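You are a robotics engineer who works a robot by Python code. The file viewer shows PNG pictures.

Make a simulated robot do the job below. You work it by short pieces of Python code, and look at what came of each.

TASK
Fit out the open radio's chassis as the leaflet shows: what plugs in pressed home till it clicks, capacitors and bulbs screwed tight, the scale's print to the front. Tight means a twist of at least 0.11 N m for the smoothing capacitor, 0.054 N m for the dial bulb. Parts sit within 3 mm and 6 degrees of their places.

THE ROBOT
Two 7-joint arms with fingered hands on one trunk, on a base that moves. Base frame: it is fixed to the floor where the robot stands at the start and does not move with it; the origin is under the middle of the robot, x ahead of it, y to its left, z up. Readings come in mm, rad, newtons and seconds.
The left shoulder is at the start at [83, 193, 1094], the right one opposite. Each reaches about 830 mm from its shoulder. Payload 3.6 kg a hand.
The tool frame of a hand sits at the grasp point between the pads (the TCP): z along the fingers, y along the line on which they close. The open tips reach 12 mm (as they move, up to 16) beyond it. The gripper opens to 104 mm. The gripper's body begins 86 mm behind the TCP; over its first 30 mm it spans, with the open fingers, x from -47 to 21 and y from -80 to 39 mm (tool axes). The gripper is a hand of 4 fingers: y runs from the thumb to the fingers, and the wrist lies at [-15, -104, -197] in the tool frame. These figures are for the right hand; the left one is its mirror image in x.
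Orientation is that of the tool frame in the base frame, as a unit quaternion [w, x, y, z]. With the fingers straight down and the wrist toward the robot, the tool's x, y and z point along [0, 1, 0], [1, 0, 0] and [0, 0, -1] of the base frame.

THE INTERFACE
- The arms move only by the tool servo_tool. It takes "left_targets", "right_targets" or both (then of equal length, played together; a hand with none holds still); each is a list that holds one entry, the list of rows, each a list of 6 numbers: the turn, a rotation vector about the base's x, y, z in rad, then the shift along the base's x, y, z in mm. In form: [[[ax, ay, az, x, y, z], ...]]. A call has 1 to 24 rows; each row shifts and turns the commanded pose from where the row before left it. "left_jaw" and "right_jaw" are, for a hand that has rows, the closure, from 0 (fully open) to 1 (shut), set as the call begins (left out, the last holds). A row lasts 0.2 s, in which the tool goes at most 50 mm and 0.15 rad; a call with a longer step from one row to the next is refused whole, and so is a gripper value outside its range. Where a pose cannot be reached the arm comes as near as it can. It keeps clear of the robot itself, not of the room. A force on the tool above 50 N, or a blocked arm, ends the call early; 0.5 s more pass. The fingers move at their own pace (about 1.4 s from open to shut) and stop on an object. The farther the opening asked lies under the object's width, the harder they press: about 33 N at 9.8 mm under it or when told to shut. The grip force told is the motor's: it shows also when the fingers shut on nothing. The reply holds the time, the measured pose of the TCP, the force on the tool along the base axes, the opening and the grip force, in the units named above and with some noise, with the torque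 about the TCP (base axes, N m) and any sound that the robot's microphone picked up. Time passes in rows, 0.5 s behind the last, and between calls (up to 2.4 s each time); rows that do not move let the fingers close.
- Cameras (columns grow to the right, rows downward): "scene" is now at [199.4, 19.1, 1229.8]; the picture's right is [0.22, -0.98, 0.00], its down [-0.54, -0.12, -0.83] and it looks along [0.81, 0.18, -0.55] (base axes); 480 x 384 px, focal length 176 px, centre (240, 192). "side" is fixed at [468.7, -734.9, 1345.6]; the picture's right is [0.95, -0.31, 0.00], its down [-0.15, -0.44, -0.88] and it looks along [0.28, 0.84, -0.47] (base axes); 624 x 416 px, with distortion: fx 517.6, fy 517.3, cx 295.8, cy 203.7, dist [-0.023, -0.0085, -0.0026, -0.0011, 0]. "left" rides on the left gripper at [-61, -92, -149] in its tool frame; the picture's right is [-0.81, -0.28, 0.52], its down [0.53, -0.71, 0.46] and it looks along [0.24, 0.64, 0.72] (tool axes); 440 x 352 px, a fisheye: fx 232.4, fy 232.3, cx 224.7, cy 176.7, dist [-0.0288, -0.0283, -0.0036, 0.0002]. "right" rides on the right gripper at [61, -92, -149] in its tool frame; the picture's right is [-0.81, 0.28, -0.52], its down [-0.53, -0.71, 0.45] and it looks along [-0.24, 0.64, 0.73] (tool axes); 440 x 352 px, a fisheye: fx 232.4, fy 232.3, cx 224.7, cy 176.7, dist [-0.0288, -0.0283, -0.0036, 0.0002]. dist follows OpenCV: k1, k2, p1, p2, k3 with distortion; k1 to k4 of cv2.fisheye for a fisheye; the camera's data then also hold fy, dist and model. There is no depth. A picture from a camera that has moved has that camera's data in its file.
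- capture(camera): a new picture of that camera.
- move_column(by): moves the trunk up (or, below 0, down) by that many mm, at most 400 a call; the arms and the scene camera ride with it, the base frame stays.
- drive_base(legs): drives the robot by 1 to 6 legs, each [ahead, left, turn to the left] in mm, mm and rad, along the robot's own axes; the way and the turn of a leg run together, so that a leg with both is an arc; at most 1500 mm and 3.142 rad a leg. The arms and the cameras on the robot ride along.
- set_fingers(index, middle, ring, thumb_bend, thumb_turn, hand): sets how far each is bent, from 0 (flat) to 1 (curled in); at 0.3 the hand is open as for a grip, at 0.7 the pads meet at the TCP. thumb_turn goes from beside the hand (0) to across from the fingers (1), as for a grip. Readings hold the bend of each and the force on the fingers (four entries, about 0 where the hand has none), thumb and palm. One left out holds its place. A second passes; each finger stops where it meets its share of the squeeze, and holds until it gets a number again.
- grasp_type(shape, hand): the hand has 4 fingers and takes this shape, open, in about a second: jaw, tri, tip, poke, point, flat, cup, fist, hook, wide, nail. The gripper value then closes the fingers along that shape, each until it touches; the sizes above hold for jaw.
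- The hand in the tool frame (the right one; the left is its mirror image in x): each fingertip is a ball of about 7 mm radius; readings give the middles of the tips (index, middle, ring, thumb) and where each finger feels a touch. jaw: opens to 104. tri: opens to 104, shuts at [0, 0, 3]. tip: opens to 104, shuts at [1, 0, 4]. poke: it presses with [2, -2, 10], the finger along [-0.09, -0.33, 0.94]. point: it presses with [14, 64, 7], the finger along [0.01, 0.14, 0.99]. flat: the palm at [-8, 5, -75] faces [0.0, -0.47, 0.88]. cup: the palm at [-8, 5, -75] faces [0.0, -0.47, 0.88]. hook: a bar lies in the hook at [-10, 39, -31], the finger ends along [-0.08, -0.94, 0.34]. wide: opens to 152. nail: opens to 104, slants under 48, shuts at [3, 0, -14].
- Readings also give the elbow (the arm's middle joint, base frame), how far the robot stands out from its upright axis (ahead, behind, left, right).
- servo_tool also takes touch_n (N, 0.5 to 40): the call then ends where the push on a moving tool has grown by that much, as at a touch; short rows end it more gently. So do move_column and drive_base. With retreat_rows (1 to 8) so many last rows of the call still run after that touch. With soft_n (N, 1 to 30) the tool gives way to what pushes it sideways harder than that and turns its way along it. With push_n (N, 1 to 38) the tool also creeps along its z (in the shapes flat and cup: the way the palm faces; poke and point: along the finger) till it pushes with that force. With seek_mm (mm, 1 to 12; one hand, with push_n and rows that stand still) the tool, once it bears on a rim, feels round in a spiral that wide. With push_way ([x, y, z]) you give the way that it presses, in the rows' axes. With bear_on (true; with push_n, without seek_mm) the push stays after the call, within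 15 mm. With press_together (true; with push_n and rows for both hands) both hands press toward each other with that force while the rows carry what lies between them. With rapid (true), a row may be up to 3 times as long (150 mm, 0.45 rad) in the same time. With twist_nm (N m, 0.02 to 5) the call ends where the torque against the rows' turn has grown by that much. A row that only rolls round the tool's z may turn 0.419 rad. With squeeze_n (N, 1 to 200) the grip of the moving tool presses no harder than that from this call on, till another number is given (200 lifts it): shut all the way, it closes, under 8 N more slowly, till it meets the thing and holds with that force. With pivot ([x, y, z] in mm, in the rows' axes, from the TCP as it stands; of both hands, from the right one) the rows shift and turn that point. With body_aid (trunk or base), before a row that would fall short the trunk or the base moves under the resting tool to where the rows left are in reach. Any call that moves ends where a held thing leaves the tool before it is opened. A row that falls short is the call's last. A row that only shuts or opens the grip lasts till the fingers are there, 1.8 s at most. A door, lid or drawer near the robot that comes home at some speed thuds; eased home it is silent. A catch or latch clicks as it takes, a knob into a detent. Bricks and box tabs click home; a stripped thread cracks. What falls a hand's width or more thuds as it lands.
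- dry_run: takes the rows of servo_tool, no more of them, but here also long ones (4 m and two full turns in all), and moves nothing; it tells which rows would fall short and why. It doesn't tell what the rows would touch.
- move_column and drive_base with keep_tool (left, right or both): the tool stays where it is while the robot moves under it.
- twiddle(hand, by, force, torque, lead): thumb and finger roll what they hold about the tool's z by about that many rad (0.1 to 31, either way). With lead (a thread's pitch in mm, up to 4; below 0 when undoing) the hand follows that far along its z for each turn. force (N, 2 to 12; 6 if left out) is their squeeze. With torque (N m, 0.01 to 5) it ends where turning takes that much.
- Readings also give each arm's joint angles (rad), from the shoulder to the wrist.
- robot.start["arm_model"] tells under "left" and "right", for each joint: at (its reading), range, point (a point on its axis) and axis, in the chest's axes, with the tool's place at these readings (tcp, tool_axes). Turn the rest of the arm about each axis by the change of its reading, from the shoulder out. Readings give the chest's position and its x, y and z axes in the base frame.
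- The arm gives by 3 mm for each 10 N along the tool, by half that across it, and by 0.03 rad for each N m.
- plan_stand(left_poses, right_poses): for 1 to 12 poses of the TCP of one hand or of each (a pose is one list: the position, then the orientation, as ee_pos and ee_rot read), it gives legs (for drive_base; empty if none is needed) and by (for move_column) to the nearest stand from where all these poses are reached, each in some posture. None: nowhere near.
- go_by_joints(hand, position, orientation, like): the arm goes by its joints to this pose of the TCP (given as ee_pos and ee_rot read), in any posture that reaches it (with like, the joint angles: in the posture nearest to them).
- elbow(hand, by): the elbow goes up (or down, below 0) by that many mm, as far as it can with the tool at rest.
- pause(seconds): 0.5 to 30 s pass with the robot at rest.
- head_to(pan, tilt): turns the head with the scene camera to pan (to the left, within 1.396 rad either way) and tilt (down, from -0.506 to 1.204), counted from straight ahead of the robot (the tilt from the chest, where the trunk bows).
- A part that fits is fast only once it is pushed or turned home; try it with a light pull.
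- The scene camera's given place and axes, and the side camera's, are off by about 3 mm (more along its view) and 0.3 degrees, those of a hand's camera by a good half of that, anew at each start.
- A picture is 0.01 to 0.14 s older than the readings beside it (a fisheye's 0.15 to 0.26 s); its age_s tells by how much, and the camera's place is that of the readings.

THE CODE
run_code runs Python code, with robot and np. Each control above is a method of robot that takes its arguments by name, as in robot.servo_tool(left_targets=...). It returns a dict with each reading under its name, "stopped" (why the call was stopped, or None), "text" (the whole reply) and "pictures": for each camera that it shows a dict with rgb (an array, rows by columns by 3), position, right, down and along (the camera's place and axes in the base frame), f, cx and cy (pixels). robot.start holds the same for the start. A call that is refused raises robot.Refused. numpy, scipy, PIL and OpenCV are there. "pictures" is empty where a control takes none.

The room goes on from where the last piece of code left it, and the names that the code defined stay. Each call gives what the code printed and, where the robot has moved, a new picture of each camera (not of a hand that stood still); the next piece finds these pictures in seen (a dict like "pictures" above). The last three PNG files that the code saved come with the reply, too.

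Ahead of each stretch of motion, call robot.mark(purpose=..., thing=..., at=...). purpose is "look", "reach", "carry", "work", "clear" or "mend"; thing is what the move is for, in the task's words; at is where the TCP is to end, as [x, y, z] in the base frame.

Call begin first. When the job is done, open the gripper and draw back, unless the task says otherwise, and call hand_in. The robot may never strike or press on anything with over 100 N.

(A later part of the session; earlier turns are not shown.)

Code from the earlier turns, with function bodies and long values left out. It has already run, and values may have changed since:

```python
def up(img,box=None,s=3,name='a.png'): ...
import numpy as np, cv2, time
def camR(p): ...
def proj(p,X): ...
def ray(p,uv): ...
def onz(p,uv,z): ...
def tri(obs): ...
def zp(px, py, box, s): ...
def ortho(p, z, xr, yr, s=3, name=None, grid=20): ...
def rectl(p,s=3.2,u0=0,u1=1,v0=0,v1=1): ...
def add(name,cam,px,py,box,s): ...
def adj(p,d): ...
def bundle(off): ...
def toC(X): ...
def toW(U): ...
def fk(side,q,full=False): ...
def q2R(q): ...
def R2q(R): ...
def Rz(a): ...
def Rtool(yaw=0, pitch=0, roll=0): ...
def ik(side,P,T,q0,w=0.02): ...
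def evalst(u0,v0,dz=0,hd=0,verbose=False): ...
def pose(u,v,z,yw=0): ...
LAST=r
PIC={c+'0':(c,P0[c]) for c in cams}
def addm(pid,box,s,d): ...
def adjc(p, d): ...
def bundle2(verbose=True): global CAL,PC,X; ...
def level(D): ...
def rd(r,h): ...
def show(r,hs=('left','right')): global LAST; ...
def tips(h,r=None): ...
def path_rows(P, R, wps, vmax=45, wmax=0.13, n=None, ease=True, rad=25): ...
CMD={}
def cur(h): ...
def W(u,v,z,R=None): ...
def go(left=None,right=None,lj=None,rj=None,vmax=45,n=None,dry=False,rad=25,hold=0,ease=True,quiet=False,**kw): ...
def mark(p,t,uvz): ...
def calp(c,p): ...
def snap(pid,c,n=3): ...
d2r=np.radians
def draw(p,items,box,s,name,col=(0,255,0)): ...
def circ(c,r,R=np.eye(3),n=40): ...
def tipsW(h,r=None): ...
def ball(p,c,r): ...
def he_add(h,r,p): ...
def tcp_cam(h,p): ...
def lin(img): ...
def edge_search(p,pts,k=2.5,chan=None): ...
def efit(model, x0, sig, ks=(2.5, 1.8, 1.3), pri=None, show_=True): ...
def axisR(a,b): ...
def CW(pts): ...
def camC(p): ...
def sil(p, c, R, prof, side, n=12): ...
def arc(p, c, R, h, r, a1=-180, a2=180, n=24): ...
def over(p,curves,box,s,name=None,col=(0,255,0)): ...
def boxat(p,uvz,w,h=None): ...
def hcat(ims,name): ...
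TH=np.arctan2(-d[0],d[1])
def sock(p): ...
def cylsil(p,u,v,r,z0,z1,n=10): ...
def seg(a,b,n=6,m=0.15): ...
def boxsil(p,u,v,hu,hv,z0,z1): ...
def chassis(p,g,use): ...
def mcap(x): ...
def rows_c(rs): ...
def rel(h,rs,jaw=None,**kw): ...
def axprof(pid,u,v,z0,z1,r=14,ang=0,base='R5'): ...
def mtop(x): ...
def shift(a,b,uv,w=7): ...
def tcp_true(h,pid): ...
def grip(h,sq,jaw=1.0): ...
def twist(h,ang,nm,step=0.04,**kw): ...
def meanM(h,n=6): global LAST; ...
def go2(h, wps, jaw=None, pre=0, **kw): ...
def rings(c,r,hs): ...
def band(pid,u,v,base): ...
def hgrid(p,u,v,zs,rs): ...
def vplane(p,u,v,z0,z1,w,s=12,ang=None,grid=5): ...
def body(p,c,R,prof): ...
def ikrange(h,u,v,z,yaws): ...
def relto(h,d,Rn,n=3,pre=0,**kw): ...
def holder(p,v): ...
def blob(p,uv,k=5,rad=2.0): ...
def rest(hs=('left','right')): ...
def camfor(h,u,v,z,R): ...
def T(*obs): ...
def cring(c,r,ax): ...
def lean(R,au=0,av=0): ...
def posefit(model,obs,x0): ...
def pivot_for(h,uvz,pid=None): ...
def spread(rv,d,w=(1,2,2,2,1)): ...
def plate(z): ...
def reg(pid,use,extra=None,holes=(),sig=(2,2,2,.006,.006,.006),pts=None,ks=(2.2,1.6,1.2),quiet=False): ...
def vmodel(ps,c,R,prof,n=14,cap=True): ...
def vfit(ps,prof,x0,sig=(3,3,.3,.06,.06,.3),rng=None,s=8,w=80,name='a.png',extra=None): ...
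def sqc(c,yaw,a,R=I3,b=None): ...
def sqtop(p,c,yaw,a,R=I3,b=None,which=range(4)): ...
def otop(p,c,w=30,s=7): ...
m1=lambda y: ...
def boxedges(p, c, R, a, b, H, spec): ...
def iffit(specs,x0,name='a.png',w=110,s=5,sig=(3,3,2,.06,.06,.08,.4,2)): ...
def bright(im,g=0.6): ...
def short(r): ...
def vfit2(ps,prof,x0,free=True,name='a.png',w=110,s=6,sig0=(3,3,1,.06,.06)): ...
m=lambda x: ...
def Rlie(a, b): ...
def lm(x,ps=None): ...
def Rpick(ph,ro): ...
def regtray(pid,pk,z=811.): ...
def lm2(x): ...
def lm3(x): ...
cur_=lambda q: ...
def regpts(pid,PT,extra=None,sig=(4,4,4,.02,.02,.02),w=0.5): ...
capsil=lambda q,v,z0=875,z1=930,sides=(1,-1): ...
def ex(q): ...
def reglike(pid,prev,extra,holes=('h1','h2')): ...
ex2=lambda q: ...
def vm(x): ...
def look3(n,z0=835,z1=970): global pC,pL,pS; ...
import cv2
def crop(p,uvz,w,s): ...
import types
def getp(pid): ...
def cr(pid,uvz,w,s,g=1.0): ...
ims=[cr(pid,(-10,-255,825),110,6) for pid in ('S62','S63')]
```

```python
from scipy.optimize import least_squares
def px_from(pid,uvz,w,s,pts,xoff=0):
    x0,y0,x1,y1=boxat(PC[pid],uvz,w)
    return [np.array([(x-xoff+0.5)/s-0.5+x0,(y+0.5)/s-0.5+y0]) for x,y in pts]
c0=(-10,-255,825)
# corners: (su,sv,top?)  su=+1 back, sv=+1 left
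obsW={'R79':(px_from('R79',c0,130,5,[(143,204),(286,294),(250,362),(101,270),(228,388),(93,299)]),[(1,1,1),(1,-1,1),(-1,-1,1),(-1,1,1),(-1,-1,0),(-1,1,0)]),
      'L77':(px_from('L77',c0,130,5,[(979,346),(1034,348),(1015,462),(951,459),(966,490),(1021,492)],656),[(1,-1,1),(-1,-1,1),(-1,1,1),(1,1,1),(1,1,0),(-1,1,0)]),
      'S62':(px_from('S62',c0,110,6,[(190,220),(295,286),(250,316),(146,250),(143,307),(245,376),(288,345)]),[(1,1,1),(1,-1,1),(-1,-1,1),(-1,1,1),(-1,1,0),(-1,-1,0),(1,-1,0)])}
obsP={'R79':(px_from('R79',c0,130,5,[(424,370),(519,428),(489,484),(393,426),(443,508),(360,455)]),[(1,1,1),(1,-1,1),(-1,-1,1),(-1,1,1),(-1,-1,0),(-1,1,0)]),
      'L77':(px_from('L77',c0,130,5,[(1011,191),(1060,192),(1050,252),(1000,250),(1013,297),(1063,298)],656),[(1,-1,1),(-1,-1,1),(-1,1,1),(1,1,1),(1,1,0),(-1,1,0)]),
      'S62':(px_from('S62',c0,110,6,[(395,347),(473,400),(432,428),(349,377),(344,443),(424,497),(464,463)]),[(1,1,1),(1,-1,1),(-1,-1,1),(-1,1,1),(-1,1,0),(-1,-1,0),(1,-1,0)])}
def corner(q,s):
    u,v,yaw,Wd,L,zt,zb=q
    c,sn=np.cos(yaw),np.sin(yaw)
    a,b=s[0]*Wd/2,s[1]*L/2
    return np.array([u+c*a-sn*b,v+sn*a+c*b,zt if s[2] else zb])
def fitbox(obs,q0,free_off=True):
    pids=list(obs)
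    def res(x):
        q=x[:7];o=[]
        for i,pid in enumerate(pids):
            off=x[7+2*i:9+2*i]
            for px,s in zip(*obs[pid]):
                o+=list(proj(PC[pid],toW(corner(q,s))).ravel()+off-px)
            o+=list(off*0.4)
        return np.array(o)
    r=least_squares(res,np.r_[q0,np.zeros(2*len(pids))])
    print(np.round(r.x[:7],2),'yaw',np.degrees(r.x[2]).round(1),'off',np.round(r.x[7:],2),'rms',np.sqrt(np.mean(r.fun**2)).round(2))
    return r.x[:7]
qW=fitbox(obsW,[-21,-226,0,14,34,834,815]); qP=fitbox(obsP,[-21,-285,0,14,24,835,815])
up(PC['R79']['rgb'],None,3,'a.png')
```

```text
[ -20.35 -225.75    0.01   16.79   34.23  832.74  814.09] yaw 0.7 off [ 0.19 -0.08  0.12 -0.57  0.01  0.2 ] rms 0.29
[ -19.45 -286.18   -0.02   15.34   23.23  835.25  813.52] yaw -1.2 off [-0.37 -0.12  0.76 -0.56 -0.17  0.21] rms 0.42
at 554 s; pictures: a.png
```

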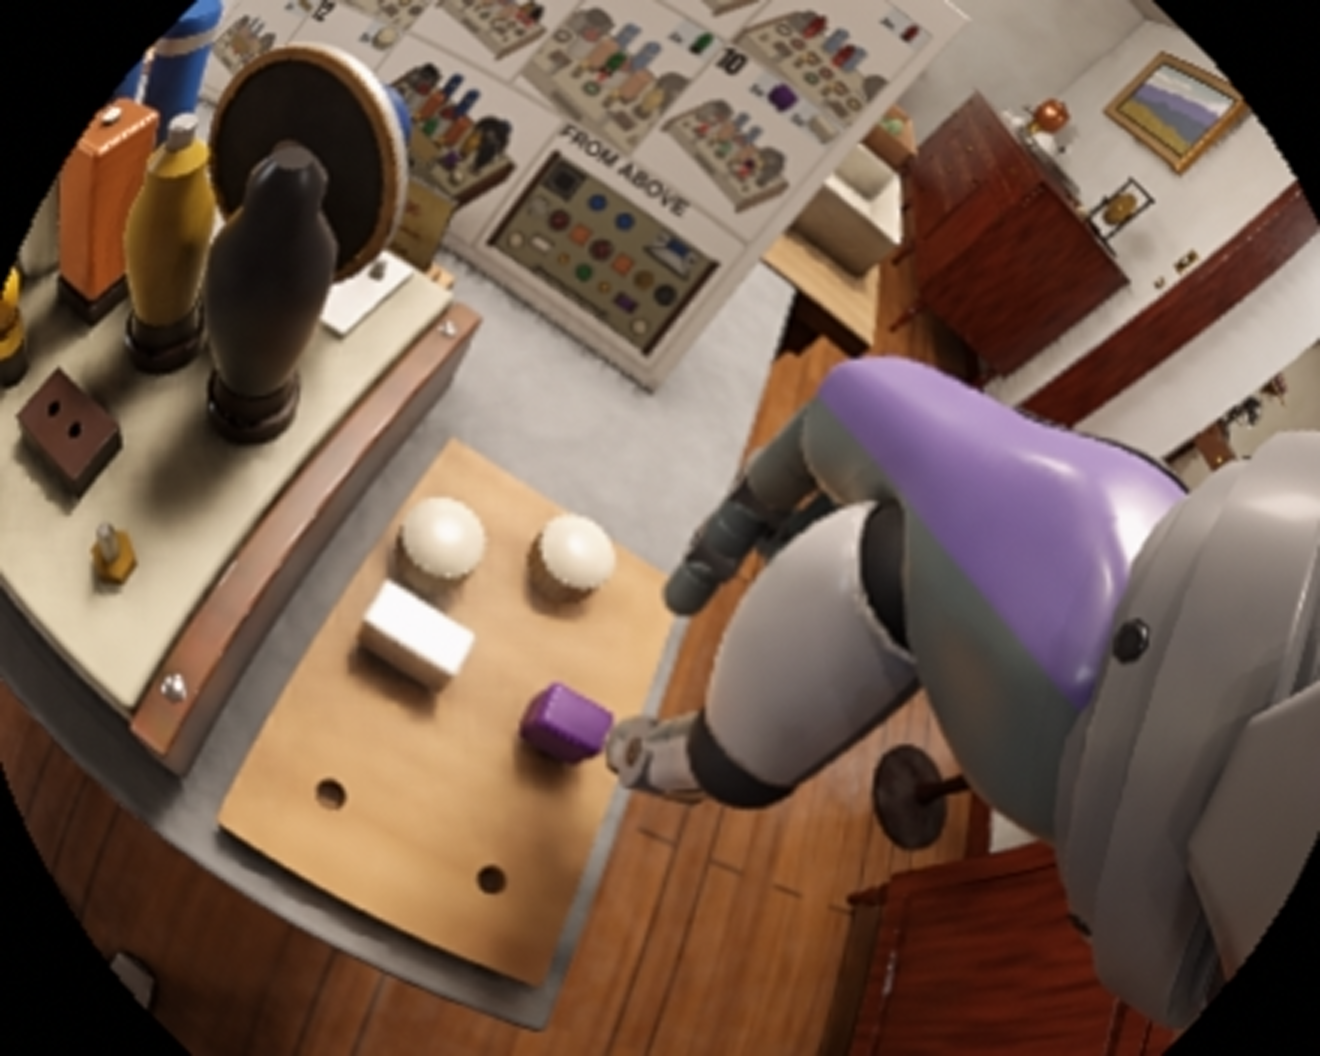

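```python
snap('L100','left');snap('S100','side');snap('C100','scene');snap('R100','right')
from scipy.spatial.transform import Rotation as Ro
def toolplane(p,h,y0=-90,y1=70,z0=-130,z1=20,s=5,x=0,g=1.3):
    pos=np.array(LAST[h+'_ee_pos']);q=LAST[h+'_ee_rot'];R=Ro.from_quat([q[1],q[2],q[3],q[0]]).as_matrix()
    ys=np.arange(y0,y1,1/s);zs=np.arange(z0,z1,1/s)
    Y,Z=np.meshgrid(ys,zs)
    X=pos+np.stack([np.full(Y.size,x),Y.ravel(),Z.ravel()],1)@R.T
    px=proj(p,X).reshape(Y.shape+(2,)).astype(np.float32)
    im=cv2.remap(p['rgb'],px[...,0],px[...,1],cv2.INTER_CUBIC)
    im=np.ascontiguousarray(bright(im,g))
    for y in range(y0,y1,10):
        cv2.line(im,(int((y-y0)*s),0),(int((y-y0)*s),im.shape[0]),(0,255,0) if y%50==0 else (255,255,0),1) if y%10==0 and (y%50==0 or y in(30,40,-30,-40)) else None
        cv2.putText(im,str(y),(int((y-y0)*s),12),0,0.4,(0,255,255),1)
    for z in range(z0,z1,10):
        cv2.line(im,(0,int((z-z0)*s)),(10,int((z-z0)*s)),(0,255,0),1)
        cv2.putText(im,str(z),(12,int((z-z0)*s)+4),0,0.4,(0,255,255),1)
    return im
hcat([toolplane(PC['L100'],'right'),toolplane(PC['R100'],'left')],'a.png')
hcat([toolplane(PC['C100'],'left'),toolplane(PC['S100'],'left')],'b.png')
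```

```text
at 554 s; pictures: a.png, b.png
```

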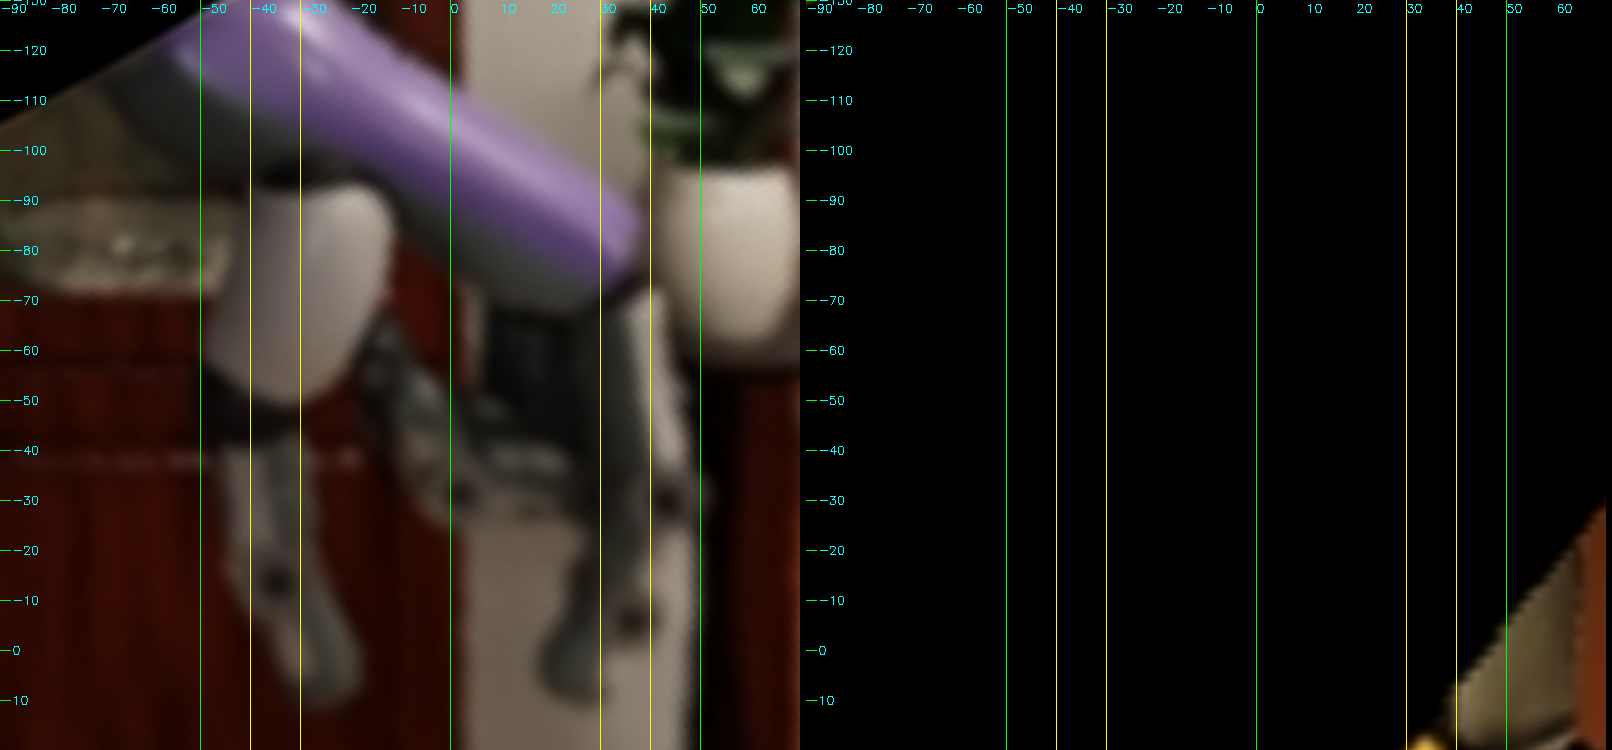

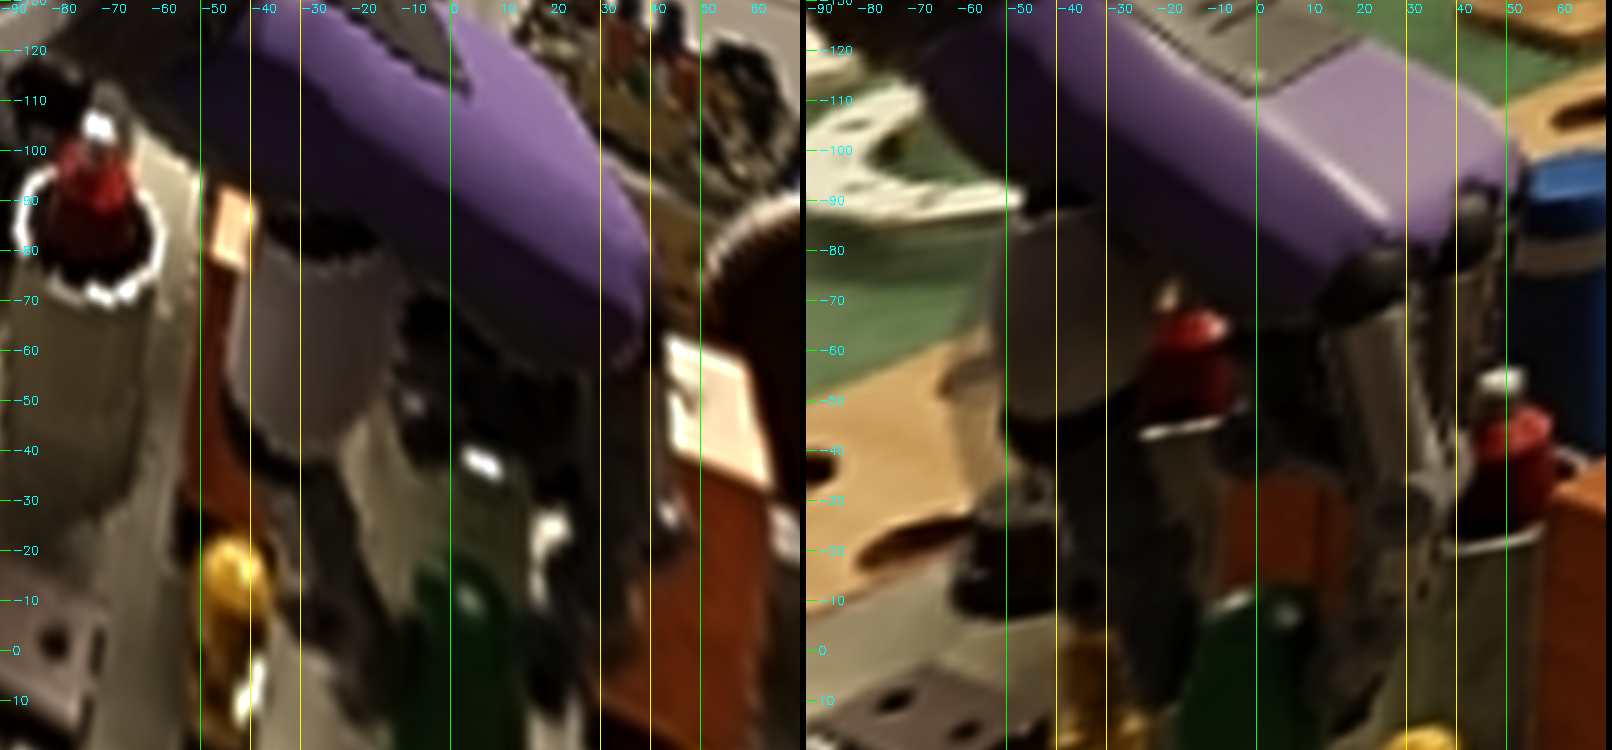

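```python
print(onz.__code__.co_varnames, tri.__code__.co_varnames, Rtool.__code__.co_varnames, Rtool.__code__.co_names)
for p_ in px_from('S62',c0,110,6,[(378,95),(2,312)]):
    print(np.round(onz(PC['S62'],p_,799),1))
for px in [(480/3,318/3),(165/3,760/3),(452/3,302/3),(130/3,722/3)]:
    print([np.round(onz(PC['R79'],np.array(px),z),1) for z in (856,860)])
print(np.round(Rtool(d2r(-90),0,0),2)); print(np.round(Rtool(d2r(-90),d2r(30),0),2)); print(np.round(Rtool(d2r(-90),0,d2r(30)),2))
print(W(0,0,900,Rtool(0,0,0)))
print(robot.start['arm_model']['right'].keys() if isinstance(robot.start['arm_model']['right'],dict) else robot.start['arm_model']['right'])
```

```text
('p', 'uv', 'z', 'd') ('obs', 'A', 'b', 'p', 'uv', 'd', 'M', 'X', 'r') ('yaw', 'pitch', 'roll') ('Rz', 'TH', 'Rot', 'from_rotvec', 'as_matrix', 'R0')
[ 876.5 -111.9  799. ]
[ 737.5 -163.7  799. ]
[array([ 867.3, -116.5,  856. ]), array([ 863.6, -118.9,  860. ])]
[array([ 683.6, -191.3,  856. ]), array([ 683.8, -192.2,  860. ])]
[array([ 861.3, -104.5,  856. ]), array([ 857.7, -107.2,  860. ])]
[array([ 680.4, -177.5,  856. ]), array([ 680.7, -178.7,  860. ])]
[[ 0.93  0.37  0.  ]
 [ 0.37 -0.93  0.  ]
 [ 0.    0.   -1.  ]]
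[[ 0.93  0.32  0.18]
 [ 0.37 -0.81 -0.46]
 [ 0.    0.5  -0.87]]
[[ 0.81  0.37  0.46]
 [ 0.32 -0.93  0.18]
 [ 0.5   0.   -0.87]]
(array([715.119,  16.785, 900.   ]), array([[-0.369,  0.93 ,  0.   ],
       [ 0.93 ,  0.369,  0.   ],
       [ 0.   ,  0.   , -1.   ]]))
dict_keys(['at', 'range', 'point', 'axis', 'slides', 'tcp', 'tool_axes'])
at 554 s; pictures: none, as the robot has not moved
```

```python
def cur(h):
    q=LAST[h+'_ee_rot'];return np.array(LAST[h+'_ee_pos']),Ro.from_quat([q[1],q[2],q[3],q[0]]).as_matrix()
def drychain(h,poses):
    p,R=cur(h);rows=[]
    for (P,Q) in poses:
        rows.append(list(Ro.from_matrix(Q@R.T).as_rotvec())+list(P-p));p,R=P,Q
    r=robot.dry_run(**{h+'_targets':[rows]})
    print(r['text'][:700])
RP=Rtool(d2r(-90),0,d2r(30)); RW=Rtool(d2r(-90),d2r(-4),d2r(40))
print(np.round(Rz(-TH)@RW,2))
drychain('left',[W(-52,2,960,cur('left')[1]),W(-60,-150,985,RP),W(-20,-286,900,RP),W(-20,-286,831,RP),W(-20,-286,900,RP),W(-52,-92,920,RP),W(-52,-92,886,RP),W(-52,-92,920,RP),W(-20,-226,900,RW),W(-20,-226,830,RW),W(-20,-226,900,RW),W(-60,-92,950,RW),W(-60,92,950,RW),W(-52,92,882,RW)])
print(robot.start['arm_model']['right']['range'], robot.start['arm_model']['left']['range'])
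```

```text
[[ 0.77 -0.    0.64]
 [-0.04 -1.    0.05]
 [ 0.64 -0.07 -0.76]]
left hand would fall short: row 3, 4, 5, 13, 14 (row 3: the arm would meet the other arm; short by 28.0 mm and 0.0 rad; another posture of the arm reaches the last pose; with body_aid the robot looks for a place from which the rows are in reach)
left fingertips at the last pose, as now bent (base frame): [[640.0, 67.0, 881.0], [604.0, 71.0, 936.0], [611.0, 74.0, 952.0], [627.0, 98.0, 884.0]]
[[-1.15192, 2.96706], [-0.40143, 2.56563], [-2.56563, 2.56563], [0.03491, 2.51327], [-2.86234, 2.86234], [-2.00713, 2.00713], [-3.00197, 3.00197]] [[-1.15192, 2.96706], [-0.40143, 2.56563], [-2.56563, 2.56563], [0.03491, 2.51327], [-2.86234, 2.86234], [-2.00713, 2.00713], [-3.00197, 3.00197]]
at 554 s; pictures: scene, side
```

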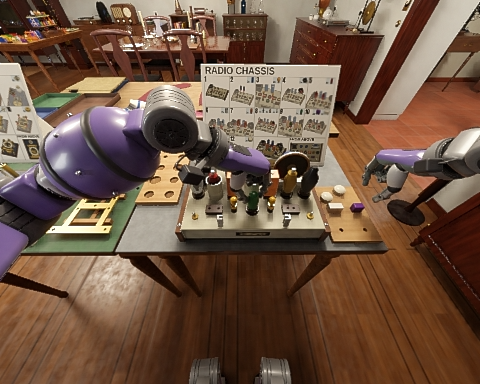

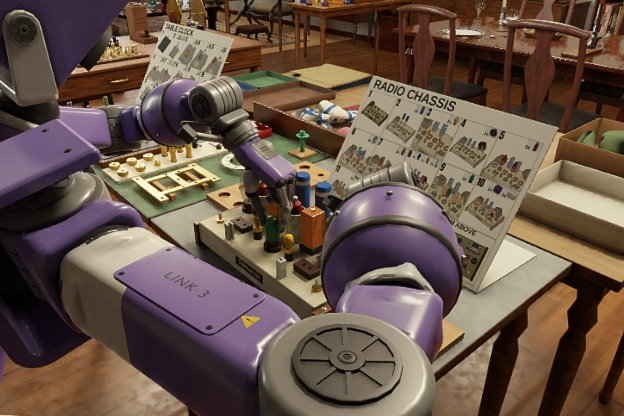

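```python
def pl(u,v,z,R):
    P,Q=W(u,v,z,R);q=Ro.from_matrix(Q).as_quat();return list(P)+[q[3],q[0],q[1],q[2]]
R00=Rtool(0,0,0)
L=[pl(-20,-286,831,RP),pl(-52,-92,886,RP),pl(-20,-226,830,RW),pl(-52,92,882,RW),pl(-60,92,950,RW)]
Rr=[pl(140,-59,856,R00),pl(140,-59,990,R00),pl(-90,0,900,R00),pl(-90,0,990,R00),pl(17,-216,826,R00),pl(-70,-136,885,R00)]
for a,b in ((L,None),(None,Rr),(L,Rr)):
    kw={}
    if a: kw['left_poses']=a
    if b: kw['right_poses']=b
    r=robot.plan_stand(**kw);print(r['text'][:400])
drychain('left',[W(-52,2,960,cur('left')[1]),W(-60,-92,950,RW),W(-60,0,950,RW),W(-60,50,950,RW),W(-60,92,950,RW),W(-52,92,882,RW)])
drychain('left',[W(-52,2,960,cur('left')[1]),W(-60,-92,950,RW),W(0,92,950,RW),W(8,92,882,RW),W(-12,92,882,RW),W(-32,92,882,RW),W(-52,92,882,RW)])
```

```text
legs: [[0.0, -150.0, 0.0]]
by: 0.0
legs: []
by: 100.0
legs: [[150.0, -75.0, 0.0]]
by: 200.0
left hand would fall short: row 5, 6 (row 5: joint 4 at its end (1 is at the shoulder); short by 32.0 mm and 0.0 rad; another posture of the arm reaches the last pose; with body_aid the robot looks for a place from which the rows are in reach)
left fingertips at the last pose, as now bent (base frame): [[641.0, 67.0, 881.0], [604.0, 71.0, 936.0], [611.0, 74.0, 952.0], [627.0, 99.0, 884.0]]
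every row is in reach
left fingertips at the last pose, as now bent (base frame): [[641.0, 67.0, 881.0], [604.0, 71.0, 936.0], [611.0, 74.0, 952.0], [627.0, 99.0, 884.0]]
at 554 s; pictures: scene, side
```

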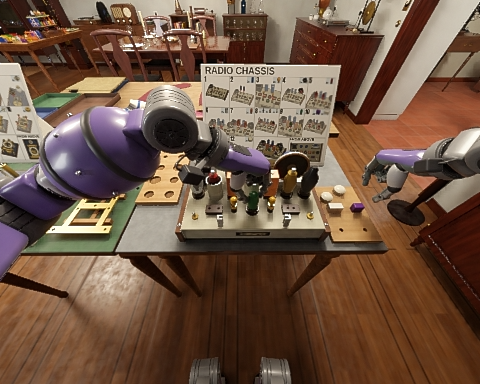

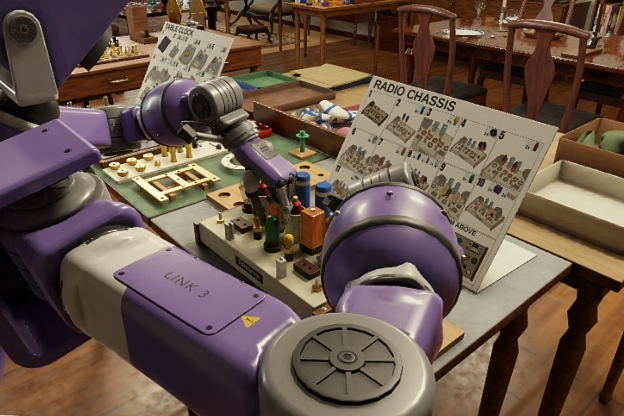

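```python
mark('clear','green valve',(-52,2,965))
r=rel('left',[(0,0,-1.5),(0,0,0)],jaw=0.69)
print(r['text'][:330])
r=rel('left',[(0,0,6),(-0.5,0,12),(-1,0,18),(-1,0,16),(0,0,8)],touch_n=None) if False else None
```

```text
t 555.3 stopped: None left joints allow a turn about the tool's z of: [3.142, -2.618]
  l uvz [-49.7   2.2 908.3] rot [ -5.3  -2.6 -70. ] F [-0.  -1.2  0.3] M [-0.048 -0.013 -0.01 ] w 28.2 g 0.0 ff [0.1, 0.0, 0.1, 0.0, 0.0, 0.0]
clock: 555.3
left_ee_pos: [668.1, 0.5, 908.3]
left_ee_rot: [0.048, 0.934, 0.355, -0.007]
left_ft_force: [0.4, -1.1, 0.3]
left_moment: [-0.04, -0.03, -0.01]
left_width: 28.2
left_grasp_force: 0.0
left_shape: tip
left_bend: [0.59, 1.0, 1.0, 0.6, 1.0]
left_finger forces: [0.1, 0.0, 0.1, 0.0, 0.0, 0.0]
left_fingertips: [[-0.6, 20.2,
at 555 s; pictures: scene, left, side
```

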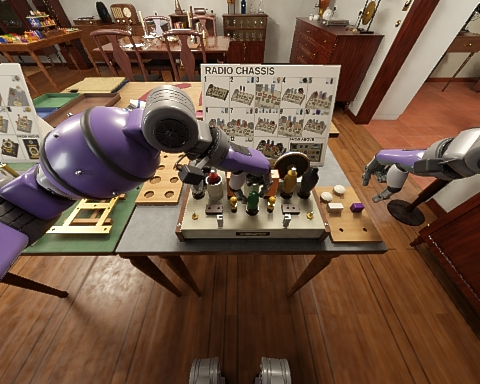

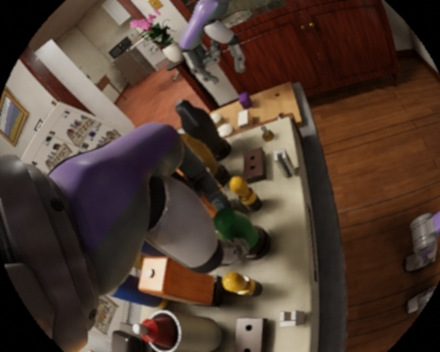

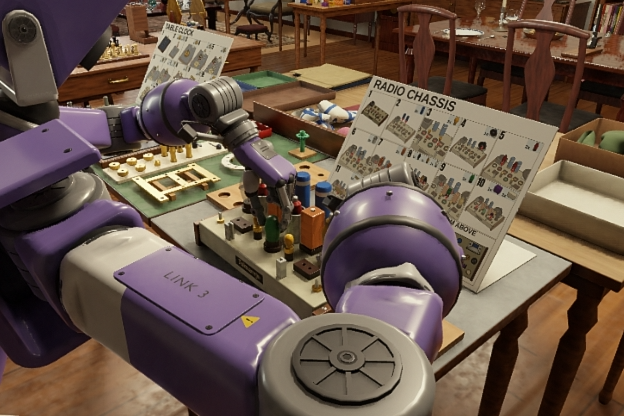

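```python
r=rel('left',[(0,0,6),(-0.5,0,12),(-1,0,18),(-1,0,16),(0,0,8)])
print(r['text'][:260])
mark('reach','purple block',(-122,2,968))
r=robot.drive_base(legs=[[-70,0,0]])
print(r['text'][:200]); LAST=r
print(rd(r,'left'),rd(r,'right'))
print(r['robot x, y, heading'] if 'robot x, y, heading' in r else [k for k in r])
```

```text
t 556.7 stopped: None left joints allow a turn about the tool's z of: [3.142, -3.316]
  l uvz [-51.3   2.  967.4] rot [ -5.3  -2.6 -69.9] F [ 0.4 -0.1  0.5] M [ 0.026  0.011 -0.02 ] w 33.9 g 0.1 ff [0.0, 0.0, 0.0, 0.1, 0.1, 0.1]
clock: 556.7
left_ee_pos: [666.7, -0.3, 967.4]
left_ee_rot: [0.048, 0.933, 0.355, -0.007]
left_ft_force: [0.4, 0.0, 0.5]
left_moment: [0.02, 0.02, -0.02]
left_width: 33.9
left_grasp_force: 0.1
left_shape: tip
left_bend: [0.57, 0.93, 0.95, 0.57, 1.0]
left_finge
clock: 558.2
left_ee_pos: [602.0, -24.4, 966.8]
left_ee_rot: [0.048, 0.934, 0.355, -0.008]
left_ft_force: [0.1, 0.0, 0.0]
left_moment: [-0.02, 0.03, -0.01]
left_width: 33.9
left_grasp_force: 0.0
left_
(array([602. , -24.4, 966.8]), array([[ 0.748,  0.663,  0.019],
       [ 0.662, -0.744, -0.095],
       [-0.049,  0.084, -0.995]])) (array([ 738.5, -281.6,  896.2]), array([[-0.371,  0.929,  0.001],
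       [ 0.929,  0.371, -0.003],
       [-0.003, -0.001, -1.   ]]))
[186.7, -154.8, 0.374]
at 558 s; pictures: scene, right, left, side
```

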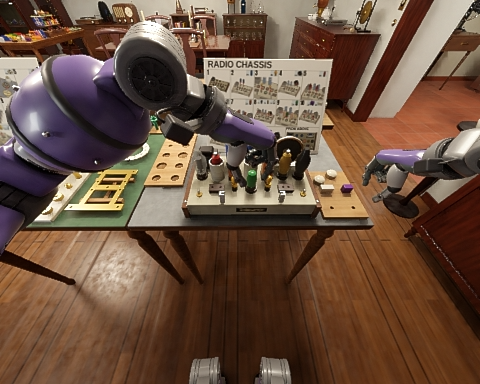

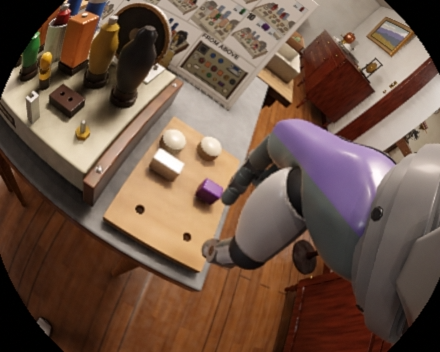

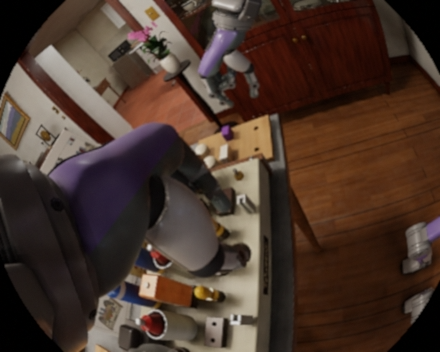

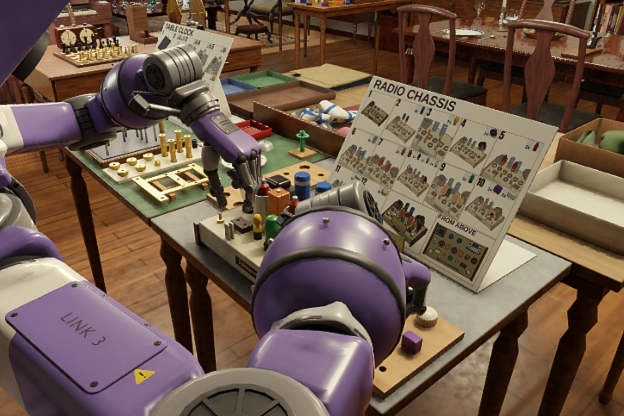

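```python
for pid,c in (('R101','right'),('L101','left'),('S101','side'),('C101','scene')): snap(pid,c)
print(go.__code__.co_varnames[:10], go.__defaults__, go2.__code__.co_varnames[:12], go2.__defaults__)
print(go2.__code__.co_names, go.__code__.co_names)
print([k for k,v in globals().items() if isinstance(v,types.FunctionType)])
up(PC['R101']['rgb'],(0,0,260,280),4,'a.png')
```

```text
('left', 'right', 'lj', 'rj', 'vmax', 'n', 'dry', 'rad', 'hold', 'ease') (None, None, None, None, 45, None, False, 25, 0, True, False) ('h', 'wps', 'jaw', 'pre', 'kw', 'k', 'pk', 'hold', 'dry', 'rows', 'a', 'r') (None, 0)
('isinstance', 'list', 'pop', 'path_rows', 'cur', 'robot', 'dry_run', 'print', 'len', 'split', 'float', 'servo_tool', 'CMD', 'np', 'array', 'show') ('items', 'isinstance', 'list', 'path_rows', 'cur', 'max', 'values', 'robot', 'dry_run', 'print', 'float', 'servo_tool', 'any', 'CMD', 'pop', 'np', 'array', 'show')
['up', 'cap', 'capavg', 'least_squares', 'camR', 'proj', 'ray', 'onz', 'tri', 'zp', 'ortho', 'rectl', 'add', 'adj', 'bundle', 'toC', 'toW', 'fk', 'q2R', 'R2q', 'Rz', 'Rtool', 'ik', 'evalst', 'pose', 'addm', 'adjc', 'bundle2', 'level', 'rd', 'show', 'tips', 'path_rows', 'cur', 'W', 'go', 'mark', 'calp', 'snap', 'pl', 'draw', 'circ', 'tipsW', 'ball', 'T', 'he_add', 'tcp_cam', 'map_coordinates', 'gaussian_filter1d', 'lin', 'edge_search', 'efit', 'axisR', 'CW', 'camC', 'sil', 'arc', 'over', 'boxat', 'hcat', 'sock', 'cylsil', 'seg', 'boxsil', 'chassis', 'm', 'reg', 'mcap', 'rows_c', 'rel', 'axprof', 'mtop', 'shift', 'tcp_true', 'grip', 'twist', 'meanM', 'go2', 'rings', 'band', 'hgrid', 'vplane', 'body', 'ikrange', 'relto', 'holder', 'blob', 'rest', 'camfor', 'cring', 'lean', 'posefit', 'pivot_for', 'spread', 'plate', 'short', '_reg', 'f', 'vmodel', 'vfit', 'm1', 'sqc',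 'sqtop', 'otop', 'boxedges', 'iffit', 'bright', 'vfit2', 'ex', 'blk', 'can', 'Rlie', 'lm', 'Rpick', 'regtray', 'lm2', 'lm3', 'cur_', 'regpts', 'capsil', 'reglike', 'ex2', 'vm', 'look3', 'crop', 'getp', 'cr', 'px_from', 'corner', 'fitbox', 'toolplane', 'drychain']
at 558 s; pictures: a.png
```

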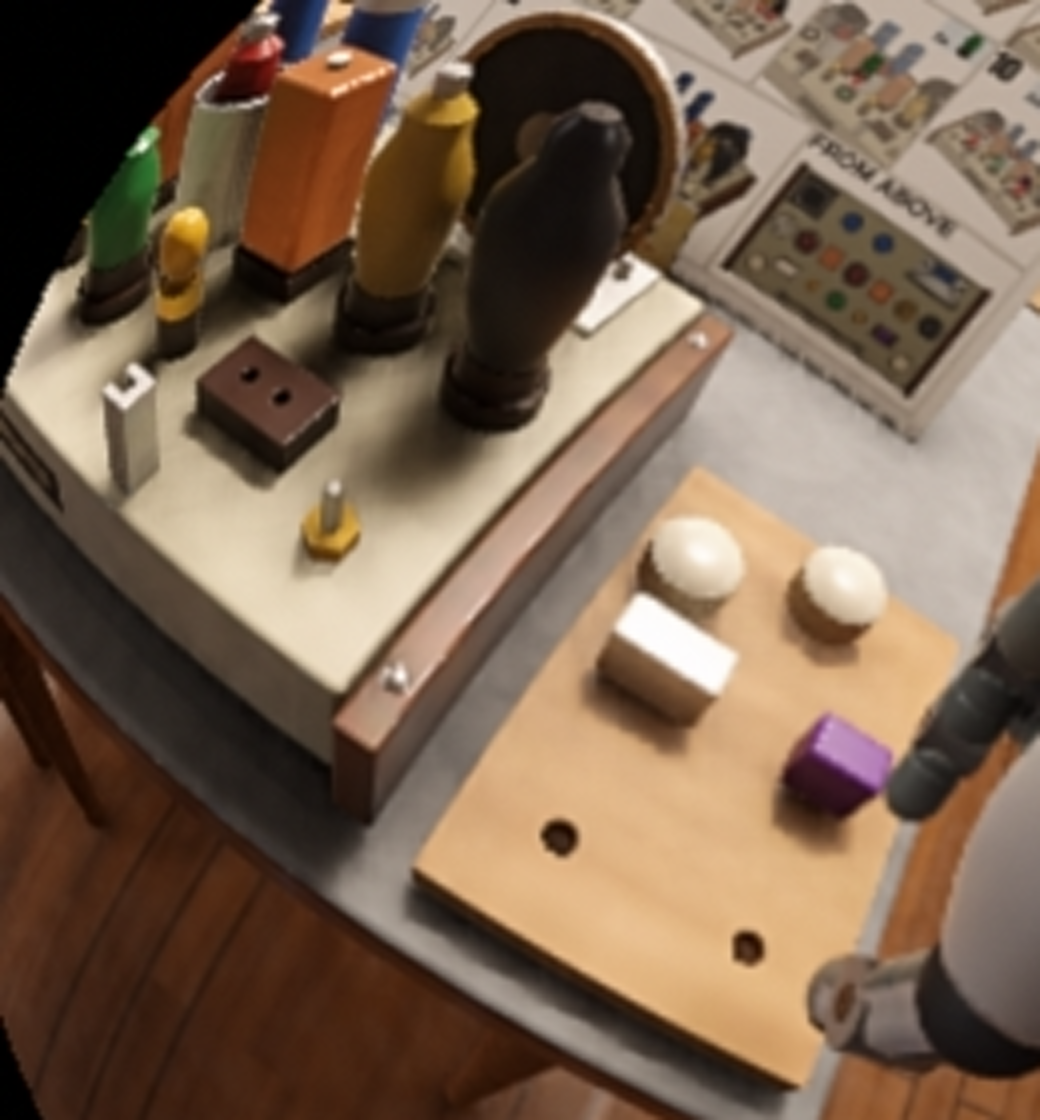

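```python
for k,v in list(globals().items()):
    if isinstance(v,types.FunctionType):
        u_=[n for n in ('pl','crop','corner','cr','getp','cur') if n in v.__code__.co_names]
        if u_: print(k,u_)
print(CMD)
def cur(h):
    return CMD[h] if h in CMD else rd(LAST,h)
CMD.clear()
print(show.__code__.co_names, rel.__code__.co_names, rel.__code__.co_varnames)
Rs=Rtool(d2r(15),0,0)
go(left=[W(-100,-120,965,Rtool(d2r(-82),0,d2r(15))),W(-40,-270,925,RP),W(-19.5,-286,862,RP)],right=[W(-50,-420,895,Rs),W(-20,-425,885,Rs),W(-20,-425,885,Rs)],dry=True)
```

```text
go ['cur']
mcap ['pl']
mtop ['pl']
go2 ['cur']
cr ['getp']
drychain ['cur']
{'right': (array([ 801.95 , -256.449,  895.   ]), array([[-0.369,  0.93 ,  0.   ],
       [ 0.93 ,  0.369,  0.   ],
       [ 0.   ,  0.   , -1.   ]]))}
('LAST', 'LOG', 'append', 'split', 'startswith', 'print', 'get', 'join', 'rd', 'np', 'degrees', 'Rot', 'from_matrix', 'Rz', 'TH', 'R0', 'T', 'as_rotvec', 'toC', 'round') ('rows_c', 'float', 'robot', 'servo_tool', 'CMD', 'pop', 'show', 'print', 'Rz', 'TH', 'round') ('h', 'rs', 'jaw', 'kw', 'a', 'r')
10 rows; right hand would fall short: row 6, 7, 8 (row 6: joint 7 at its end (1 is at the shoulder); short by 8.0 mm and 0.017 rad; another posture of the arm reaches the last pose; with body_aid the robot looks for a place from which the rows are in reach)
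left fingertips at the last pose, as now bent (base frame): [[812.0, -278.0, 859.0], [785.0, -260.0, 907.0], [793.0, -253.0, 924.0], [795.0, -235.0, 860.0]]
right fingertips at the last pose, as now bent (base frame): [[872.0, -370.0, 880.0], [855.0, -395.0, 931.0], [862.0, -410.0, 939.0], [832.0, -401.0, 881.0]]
at 558 s; pictures: scene, side
```

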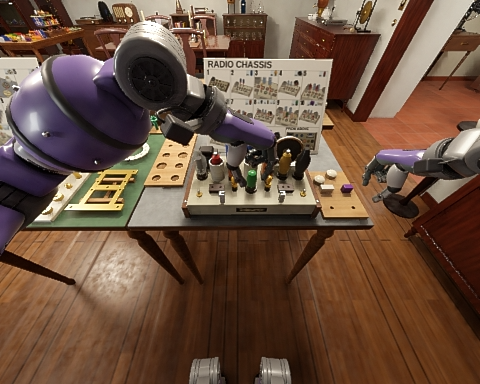

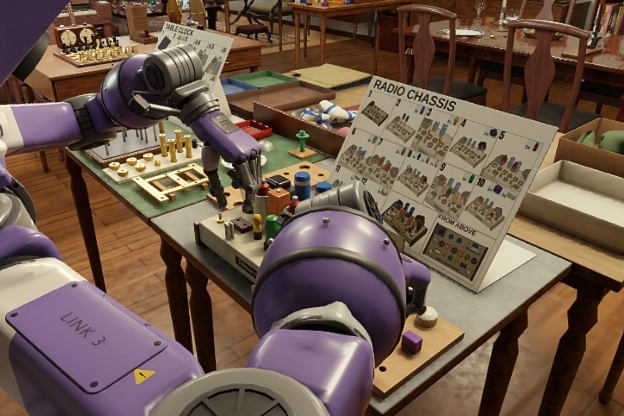

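```python
S=PC['S101']
print('socket',proj(S,toW(np.array([-52,-92,867.]))),'purple',proj(S,toW(np.array([-20,-286,835.]))),'white',proj(S,toW(np.array([-20,-226,833.]))))
for (u,v,z,R) in [(-88,-286,896,R00),(-20,-425,885,R00),(-60,-425,860,R00),(-60,-430,830,R00),(-80,-420,850,Rtool(0,0,d2r(20))),(-80,-420,850,Rtool(0,0,d2r(-20)))]:
    P,Q=W(u,v,z,R)
    wr=P+Q@np.array([-15,-104,-197.]);cam=P+Q@np.array([61,-92,-149.])
    print((u,v,z),np.round(toC(wr)),'wrist px',proj(S,wr).round(),'cam px',proj(S,cam).round(),'tcp',proj(S,P).round(), 'r px',round(517*62/np.linalg.norm(wr-S['position'])))
```

```text
socket [[306.305 265.705]] purple [[412.272 336.051]] white [[380.575 315.887]]
(-88, -286, 896) [-192. -301. 1093.] wrist px [[340. 222.]] cam px [[299. 229.]] tcp [[384. 324.]] r px 63
(-20, -425, 885) [-124. -440. 1082.] wrist px [[505. 269.]] cam px [[436. 270.]] tcp [[508. 366.]] r px 65
(-60, -425, 860) [-164. -440. 1057.] wrist px [[475. 310.]] cam px [[409. 305.]] tcp [[486. 397.]] r px 67
(-60, -430, 830) [-164. -445. 1027.] wrist px [[474. 339.]] cam px [[409. 330.]] tcp [[485. 417.]] r px 65
(-80, -420, 850) [-184. -501. 1030.] wrist px [[522. 386.]] cam px [[437. 338.]] tcp [[471. 409.]] r px 69
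(-80, -420, 850) [-184. -367. 1040.] wrist px [[393. 294.]] cam px [[356. 318.]] tcp [[471. 409.]] r px 64
at 558 s; pictures: none, as the robot has not moved
```

```python
mark('reach','purple block',(-19.5,-286,858))
args=dict(left=[W(-100,-120,965,Rtool(d2r(-82),0,d2r(15))),W(-40,-270,925,RP),W(-20.5,-286,885,RP),W(-19.5,-286,858,RP)],right=[W(-50,-400,892,R00),W(-20,-425,885,R00)])
import io,contextlib
def okdry(fn,*a,**k):
    b=io.StringIO()
    with contextlib.redirect_stdout(b): fn(*a,dry=True,**k)
    t=b.getvalue()
    if 'fall short' in t: print(t); return False
    return True
if okdry(go,**args):
    r=go(lj=0.66,hold=3,**args)
    for pid,c in (('R102','right'),('L102','left'),('S102','side')): snap(pid,c)
```

```text
t 560.8 stopped: None left joints allow a turn about the tool's z of: [0.175, -0.873] | right joints allow a turn about the tool's z of: [2.967, 0.0]
  l uvz [ -21.3 -287.9  858.3] rot [ 23.5 -23.4 -87.8] F [0.1 0.8 0.3] M [ 0.019 -0.007  0.05 ] w 36.4 g 0.0 ff [0.1, 0.1, 0.1, 0.0, 0.0, 0.1]
  r uvz [ -21.3 -424.6  885.1] rot [-0.2  0.   0.1] F [ 0.7 -0.8  0.4] M [-0.002 -0.032  0.05 ] w 37.5 g 0.1 ff [0.0, 0.0, 0.0, 0.0, 0.1, 0.0]
at 561 s; pictures: scene, right, left, side
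```

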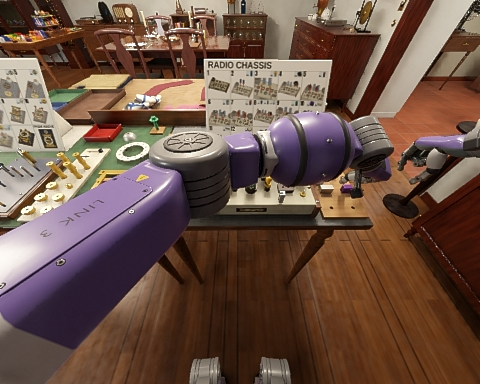

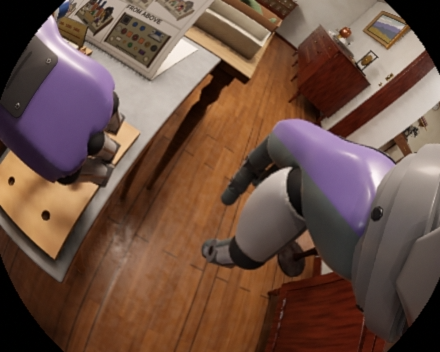

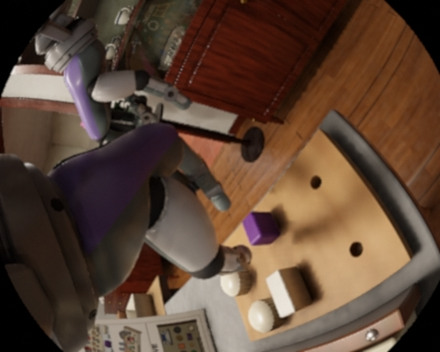

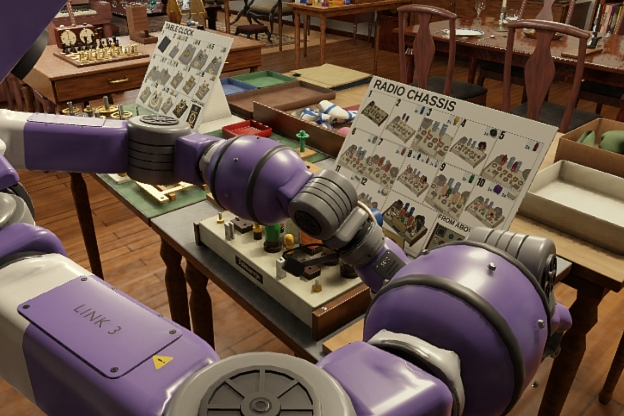

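```python
def boxlines(q,Rm=None,c=None):
    E=[]
    S8=[(a,b,t) for a in(-1,1) for b in(-1,1) for t in(0,1)]
    for i,s in enumerate(S8):
        for s2 in S8[i+1:]:
            if sum(x!=y for x,y in zip(s,s2))==1: E.append(np.linspace(corner(q,s),corner(q,s2),6))
    return E
def ov(pid,curves,uvz,w,s,g=1.0,h=None,pts=()):
    p=PC[pid];x0,y0,x1,y1=boxat(p,uvz,w,h)
    im=cv2.resize(p['rgb'][y0:y1,x0:x1],None,fx=s,fy=s,interpolation=cv2.INTER_CUBIC)
    if g!=1: im=bright(im,g)
    im=np.ascontiguousarray(im)
    for c in curves:
        px=proj(p,np.array([toW(x) for x in c]));px=((px-[x0,y0]+0.5)*s-0.5)
        cv2.polylines(im,[np.round(px*16).astype(np.int32)],False,(0,255,0),1,cv2.LINE_AA,4)
    for x in pts:
        px=(proj(p,toW(np.array(x,float))).ravel()-[x0,y0]+0.5)*s-0.5
        cv2.drawMarker(im,(int(px[0]),int(px[1])),(0,255,255),cv2.MARKER_CROSS,10,1)
    return im
hcat([ov('L102',[],(-20,-258,825),130,6),ov('L102',boxlines(qP)+boxlines(qW),(-20,-258,825),130,6)],'a.png')
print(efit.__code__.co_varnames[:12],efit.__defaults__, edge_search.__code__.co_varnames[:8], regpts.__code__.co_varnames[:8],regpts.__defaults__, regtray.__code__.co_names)
```

```text
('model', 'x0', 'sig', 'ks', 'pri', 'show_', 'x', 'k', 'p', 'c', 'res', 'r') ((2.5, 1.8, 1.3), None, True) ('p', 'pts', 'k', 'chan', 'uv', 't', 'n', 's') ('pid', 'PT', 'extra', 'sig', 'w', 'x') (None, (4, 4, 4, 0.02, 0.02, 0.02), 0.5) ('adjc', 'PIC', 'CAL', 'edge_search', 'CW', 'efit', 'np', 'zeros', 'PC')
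at 561 s; pictures: a.png
```

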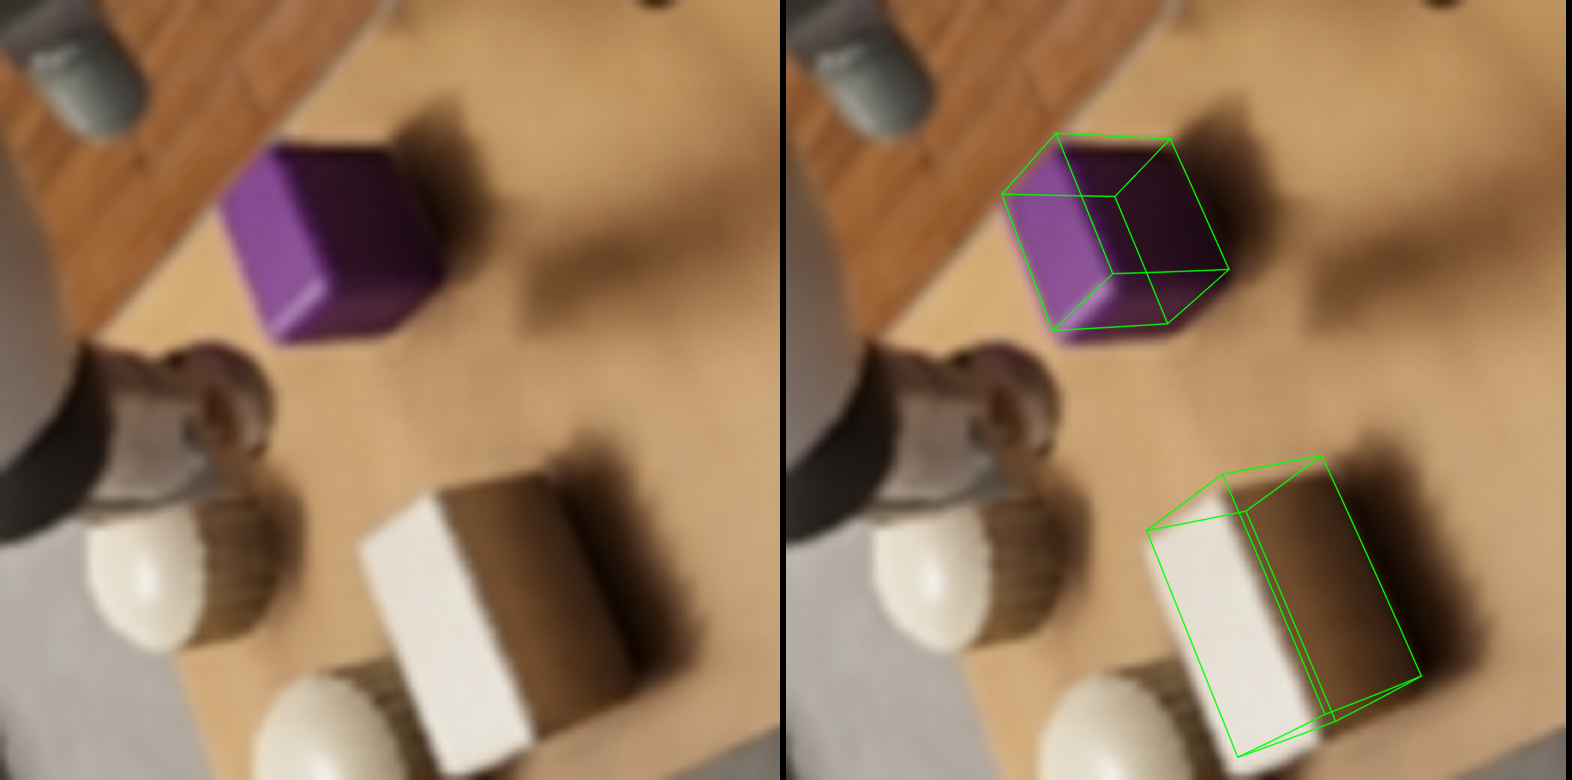

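```python
cc=(-20,-258,825)
pw=px_from('L102',cc,130,6,[(436,490),(358,546),(453,778),(536,741),(543,471),(640,692)]); sw=[(-1,-1,1),(1,-1,1),(1,1,1),(-1,1,1),(-1,-1,0),(-1,1,0)]
pp=px_from('L102',cc,130,6,[(270,144),(216,206),(274,347),(329,284),(388,148),(447,281),(388,335)]); sp=[(-1,-1,1),(1,-1,1),(1,1,1),(-1,1,1),(-1,-1,0),(-1,1,0),(1,1,0)]
PT=[(corner(qW,s),p) for s,p in zip(sw,pw)]+[(corner(qP,s),p) for s,p in zip(sp,pp)]
def shiftfit(pid,PT,sig=(5,5,1.5)):
    f_=lambda d: np.r_[np.concatenate([proj(PC[pid],toW(X+d)).ravel()-p for X,p in PT])/0.5,d/np.array(sig)]
    r=least_squares(f_,np.zeros(3));C=np.linalg.inv(r.jac.T@r.jac)
    print('shift',r.x.round(2),'sd',np.sqrt(np.diag(C)).round(2),'rms px',(np.sqrt(np.mean(r.fun[:-3]**2))*0.5).round(2));return r.x
d=shiftfit('L102',PT); shiftfit('L102',PT[6:]); shiftfit('L102',PT,sig=(5,5,0.05))
tips('left')
```

```text
shift [-0.9   2.78  1.56] sd [0.43 0.21 0.44] rms px 0.51
shift [-0.49  2.42  0.72] sd [0.99 0.65 0.98] rms px 0.37
shift [0.53 2.18 0.02] sd [0.16 0.13 0.05] rms px 0.62
  tips [[0.0, 24.1, 4.3], [7.1, -4.5, -46.6], [25.3, -7.1, -56.9], [-0.3, -26.2, 3.3]] bend [0.56, 0.93, 0.95, 0.56, 1.0] q [1.965, -0.335, -1.555, 1.018, 1.019, -0.812, -0.237] elbow [-195.   90. 1050.]
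at 561 s; pictures: none, as the robot has not moved
```

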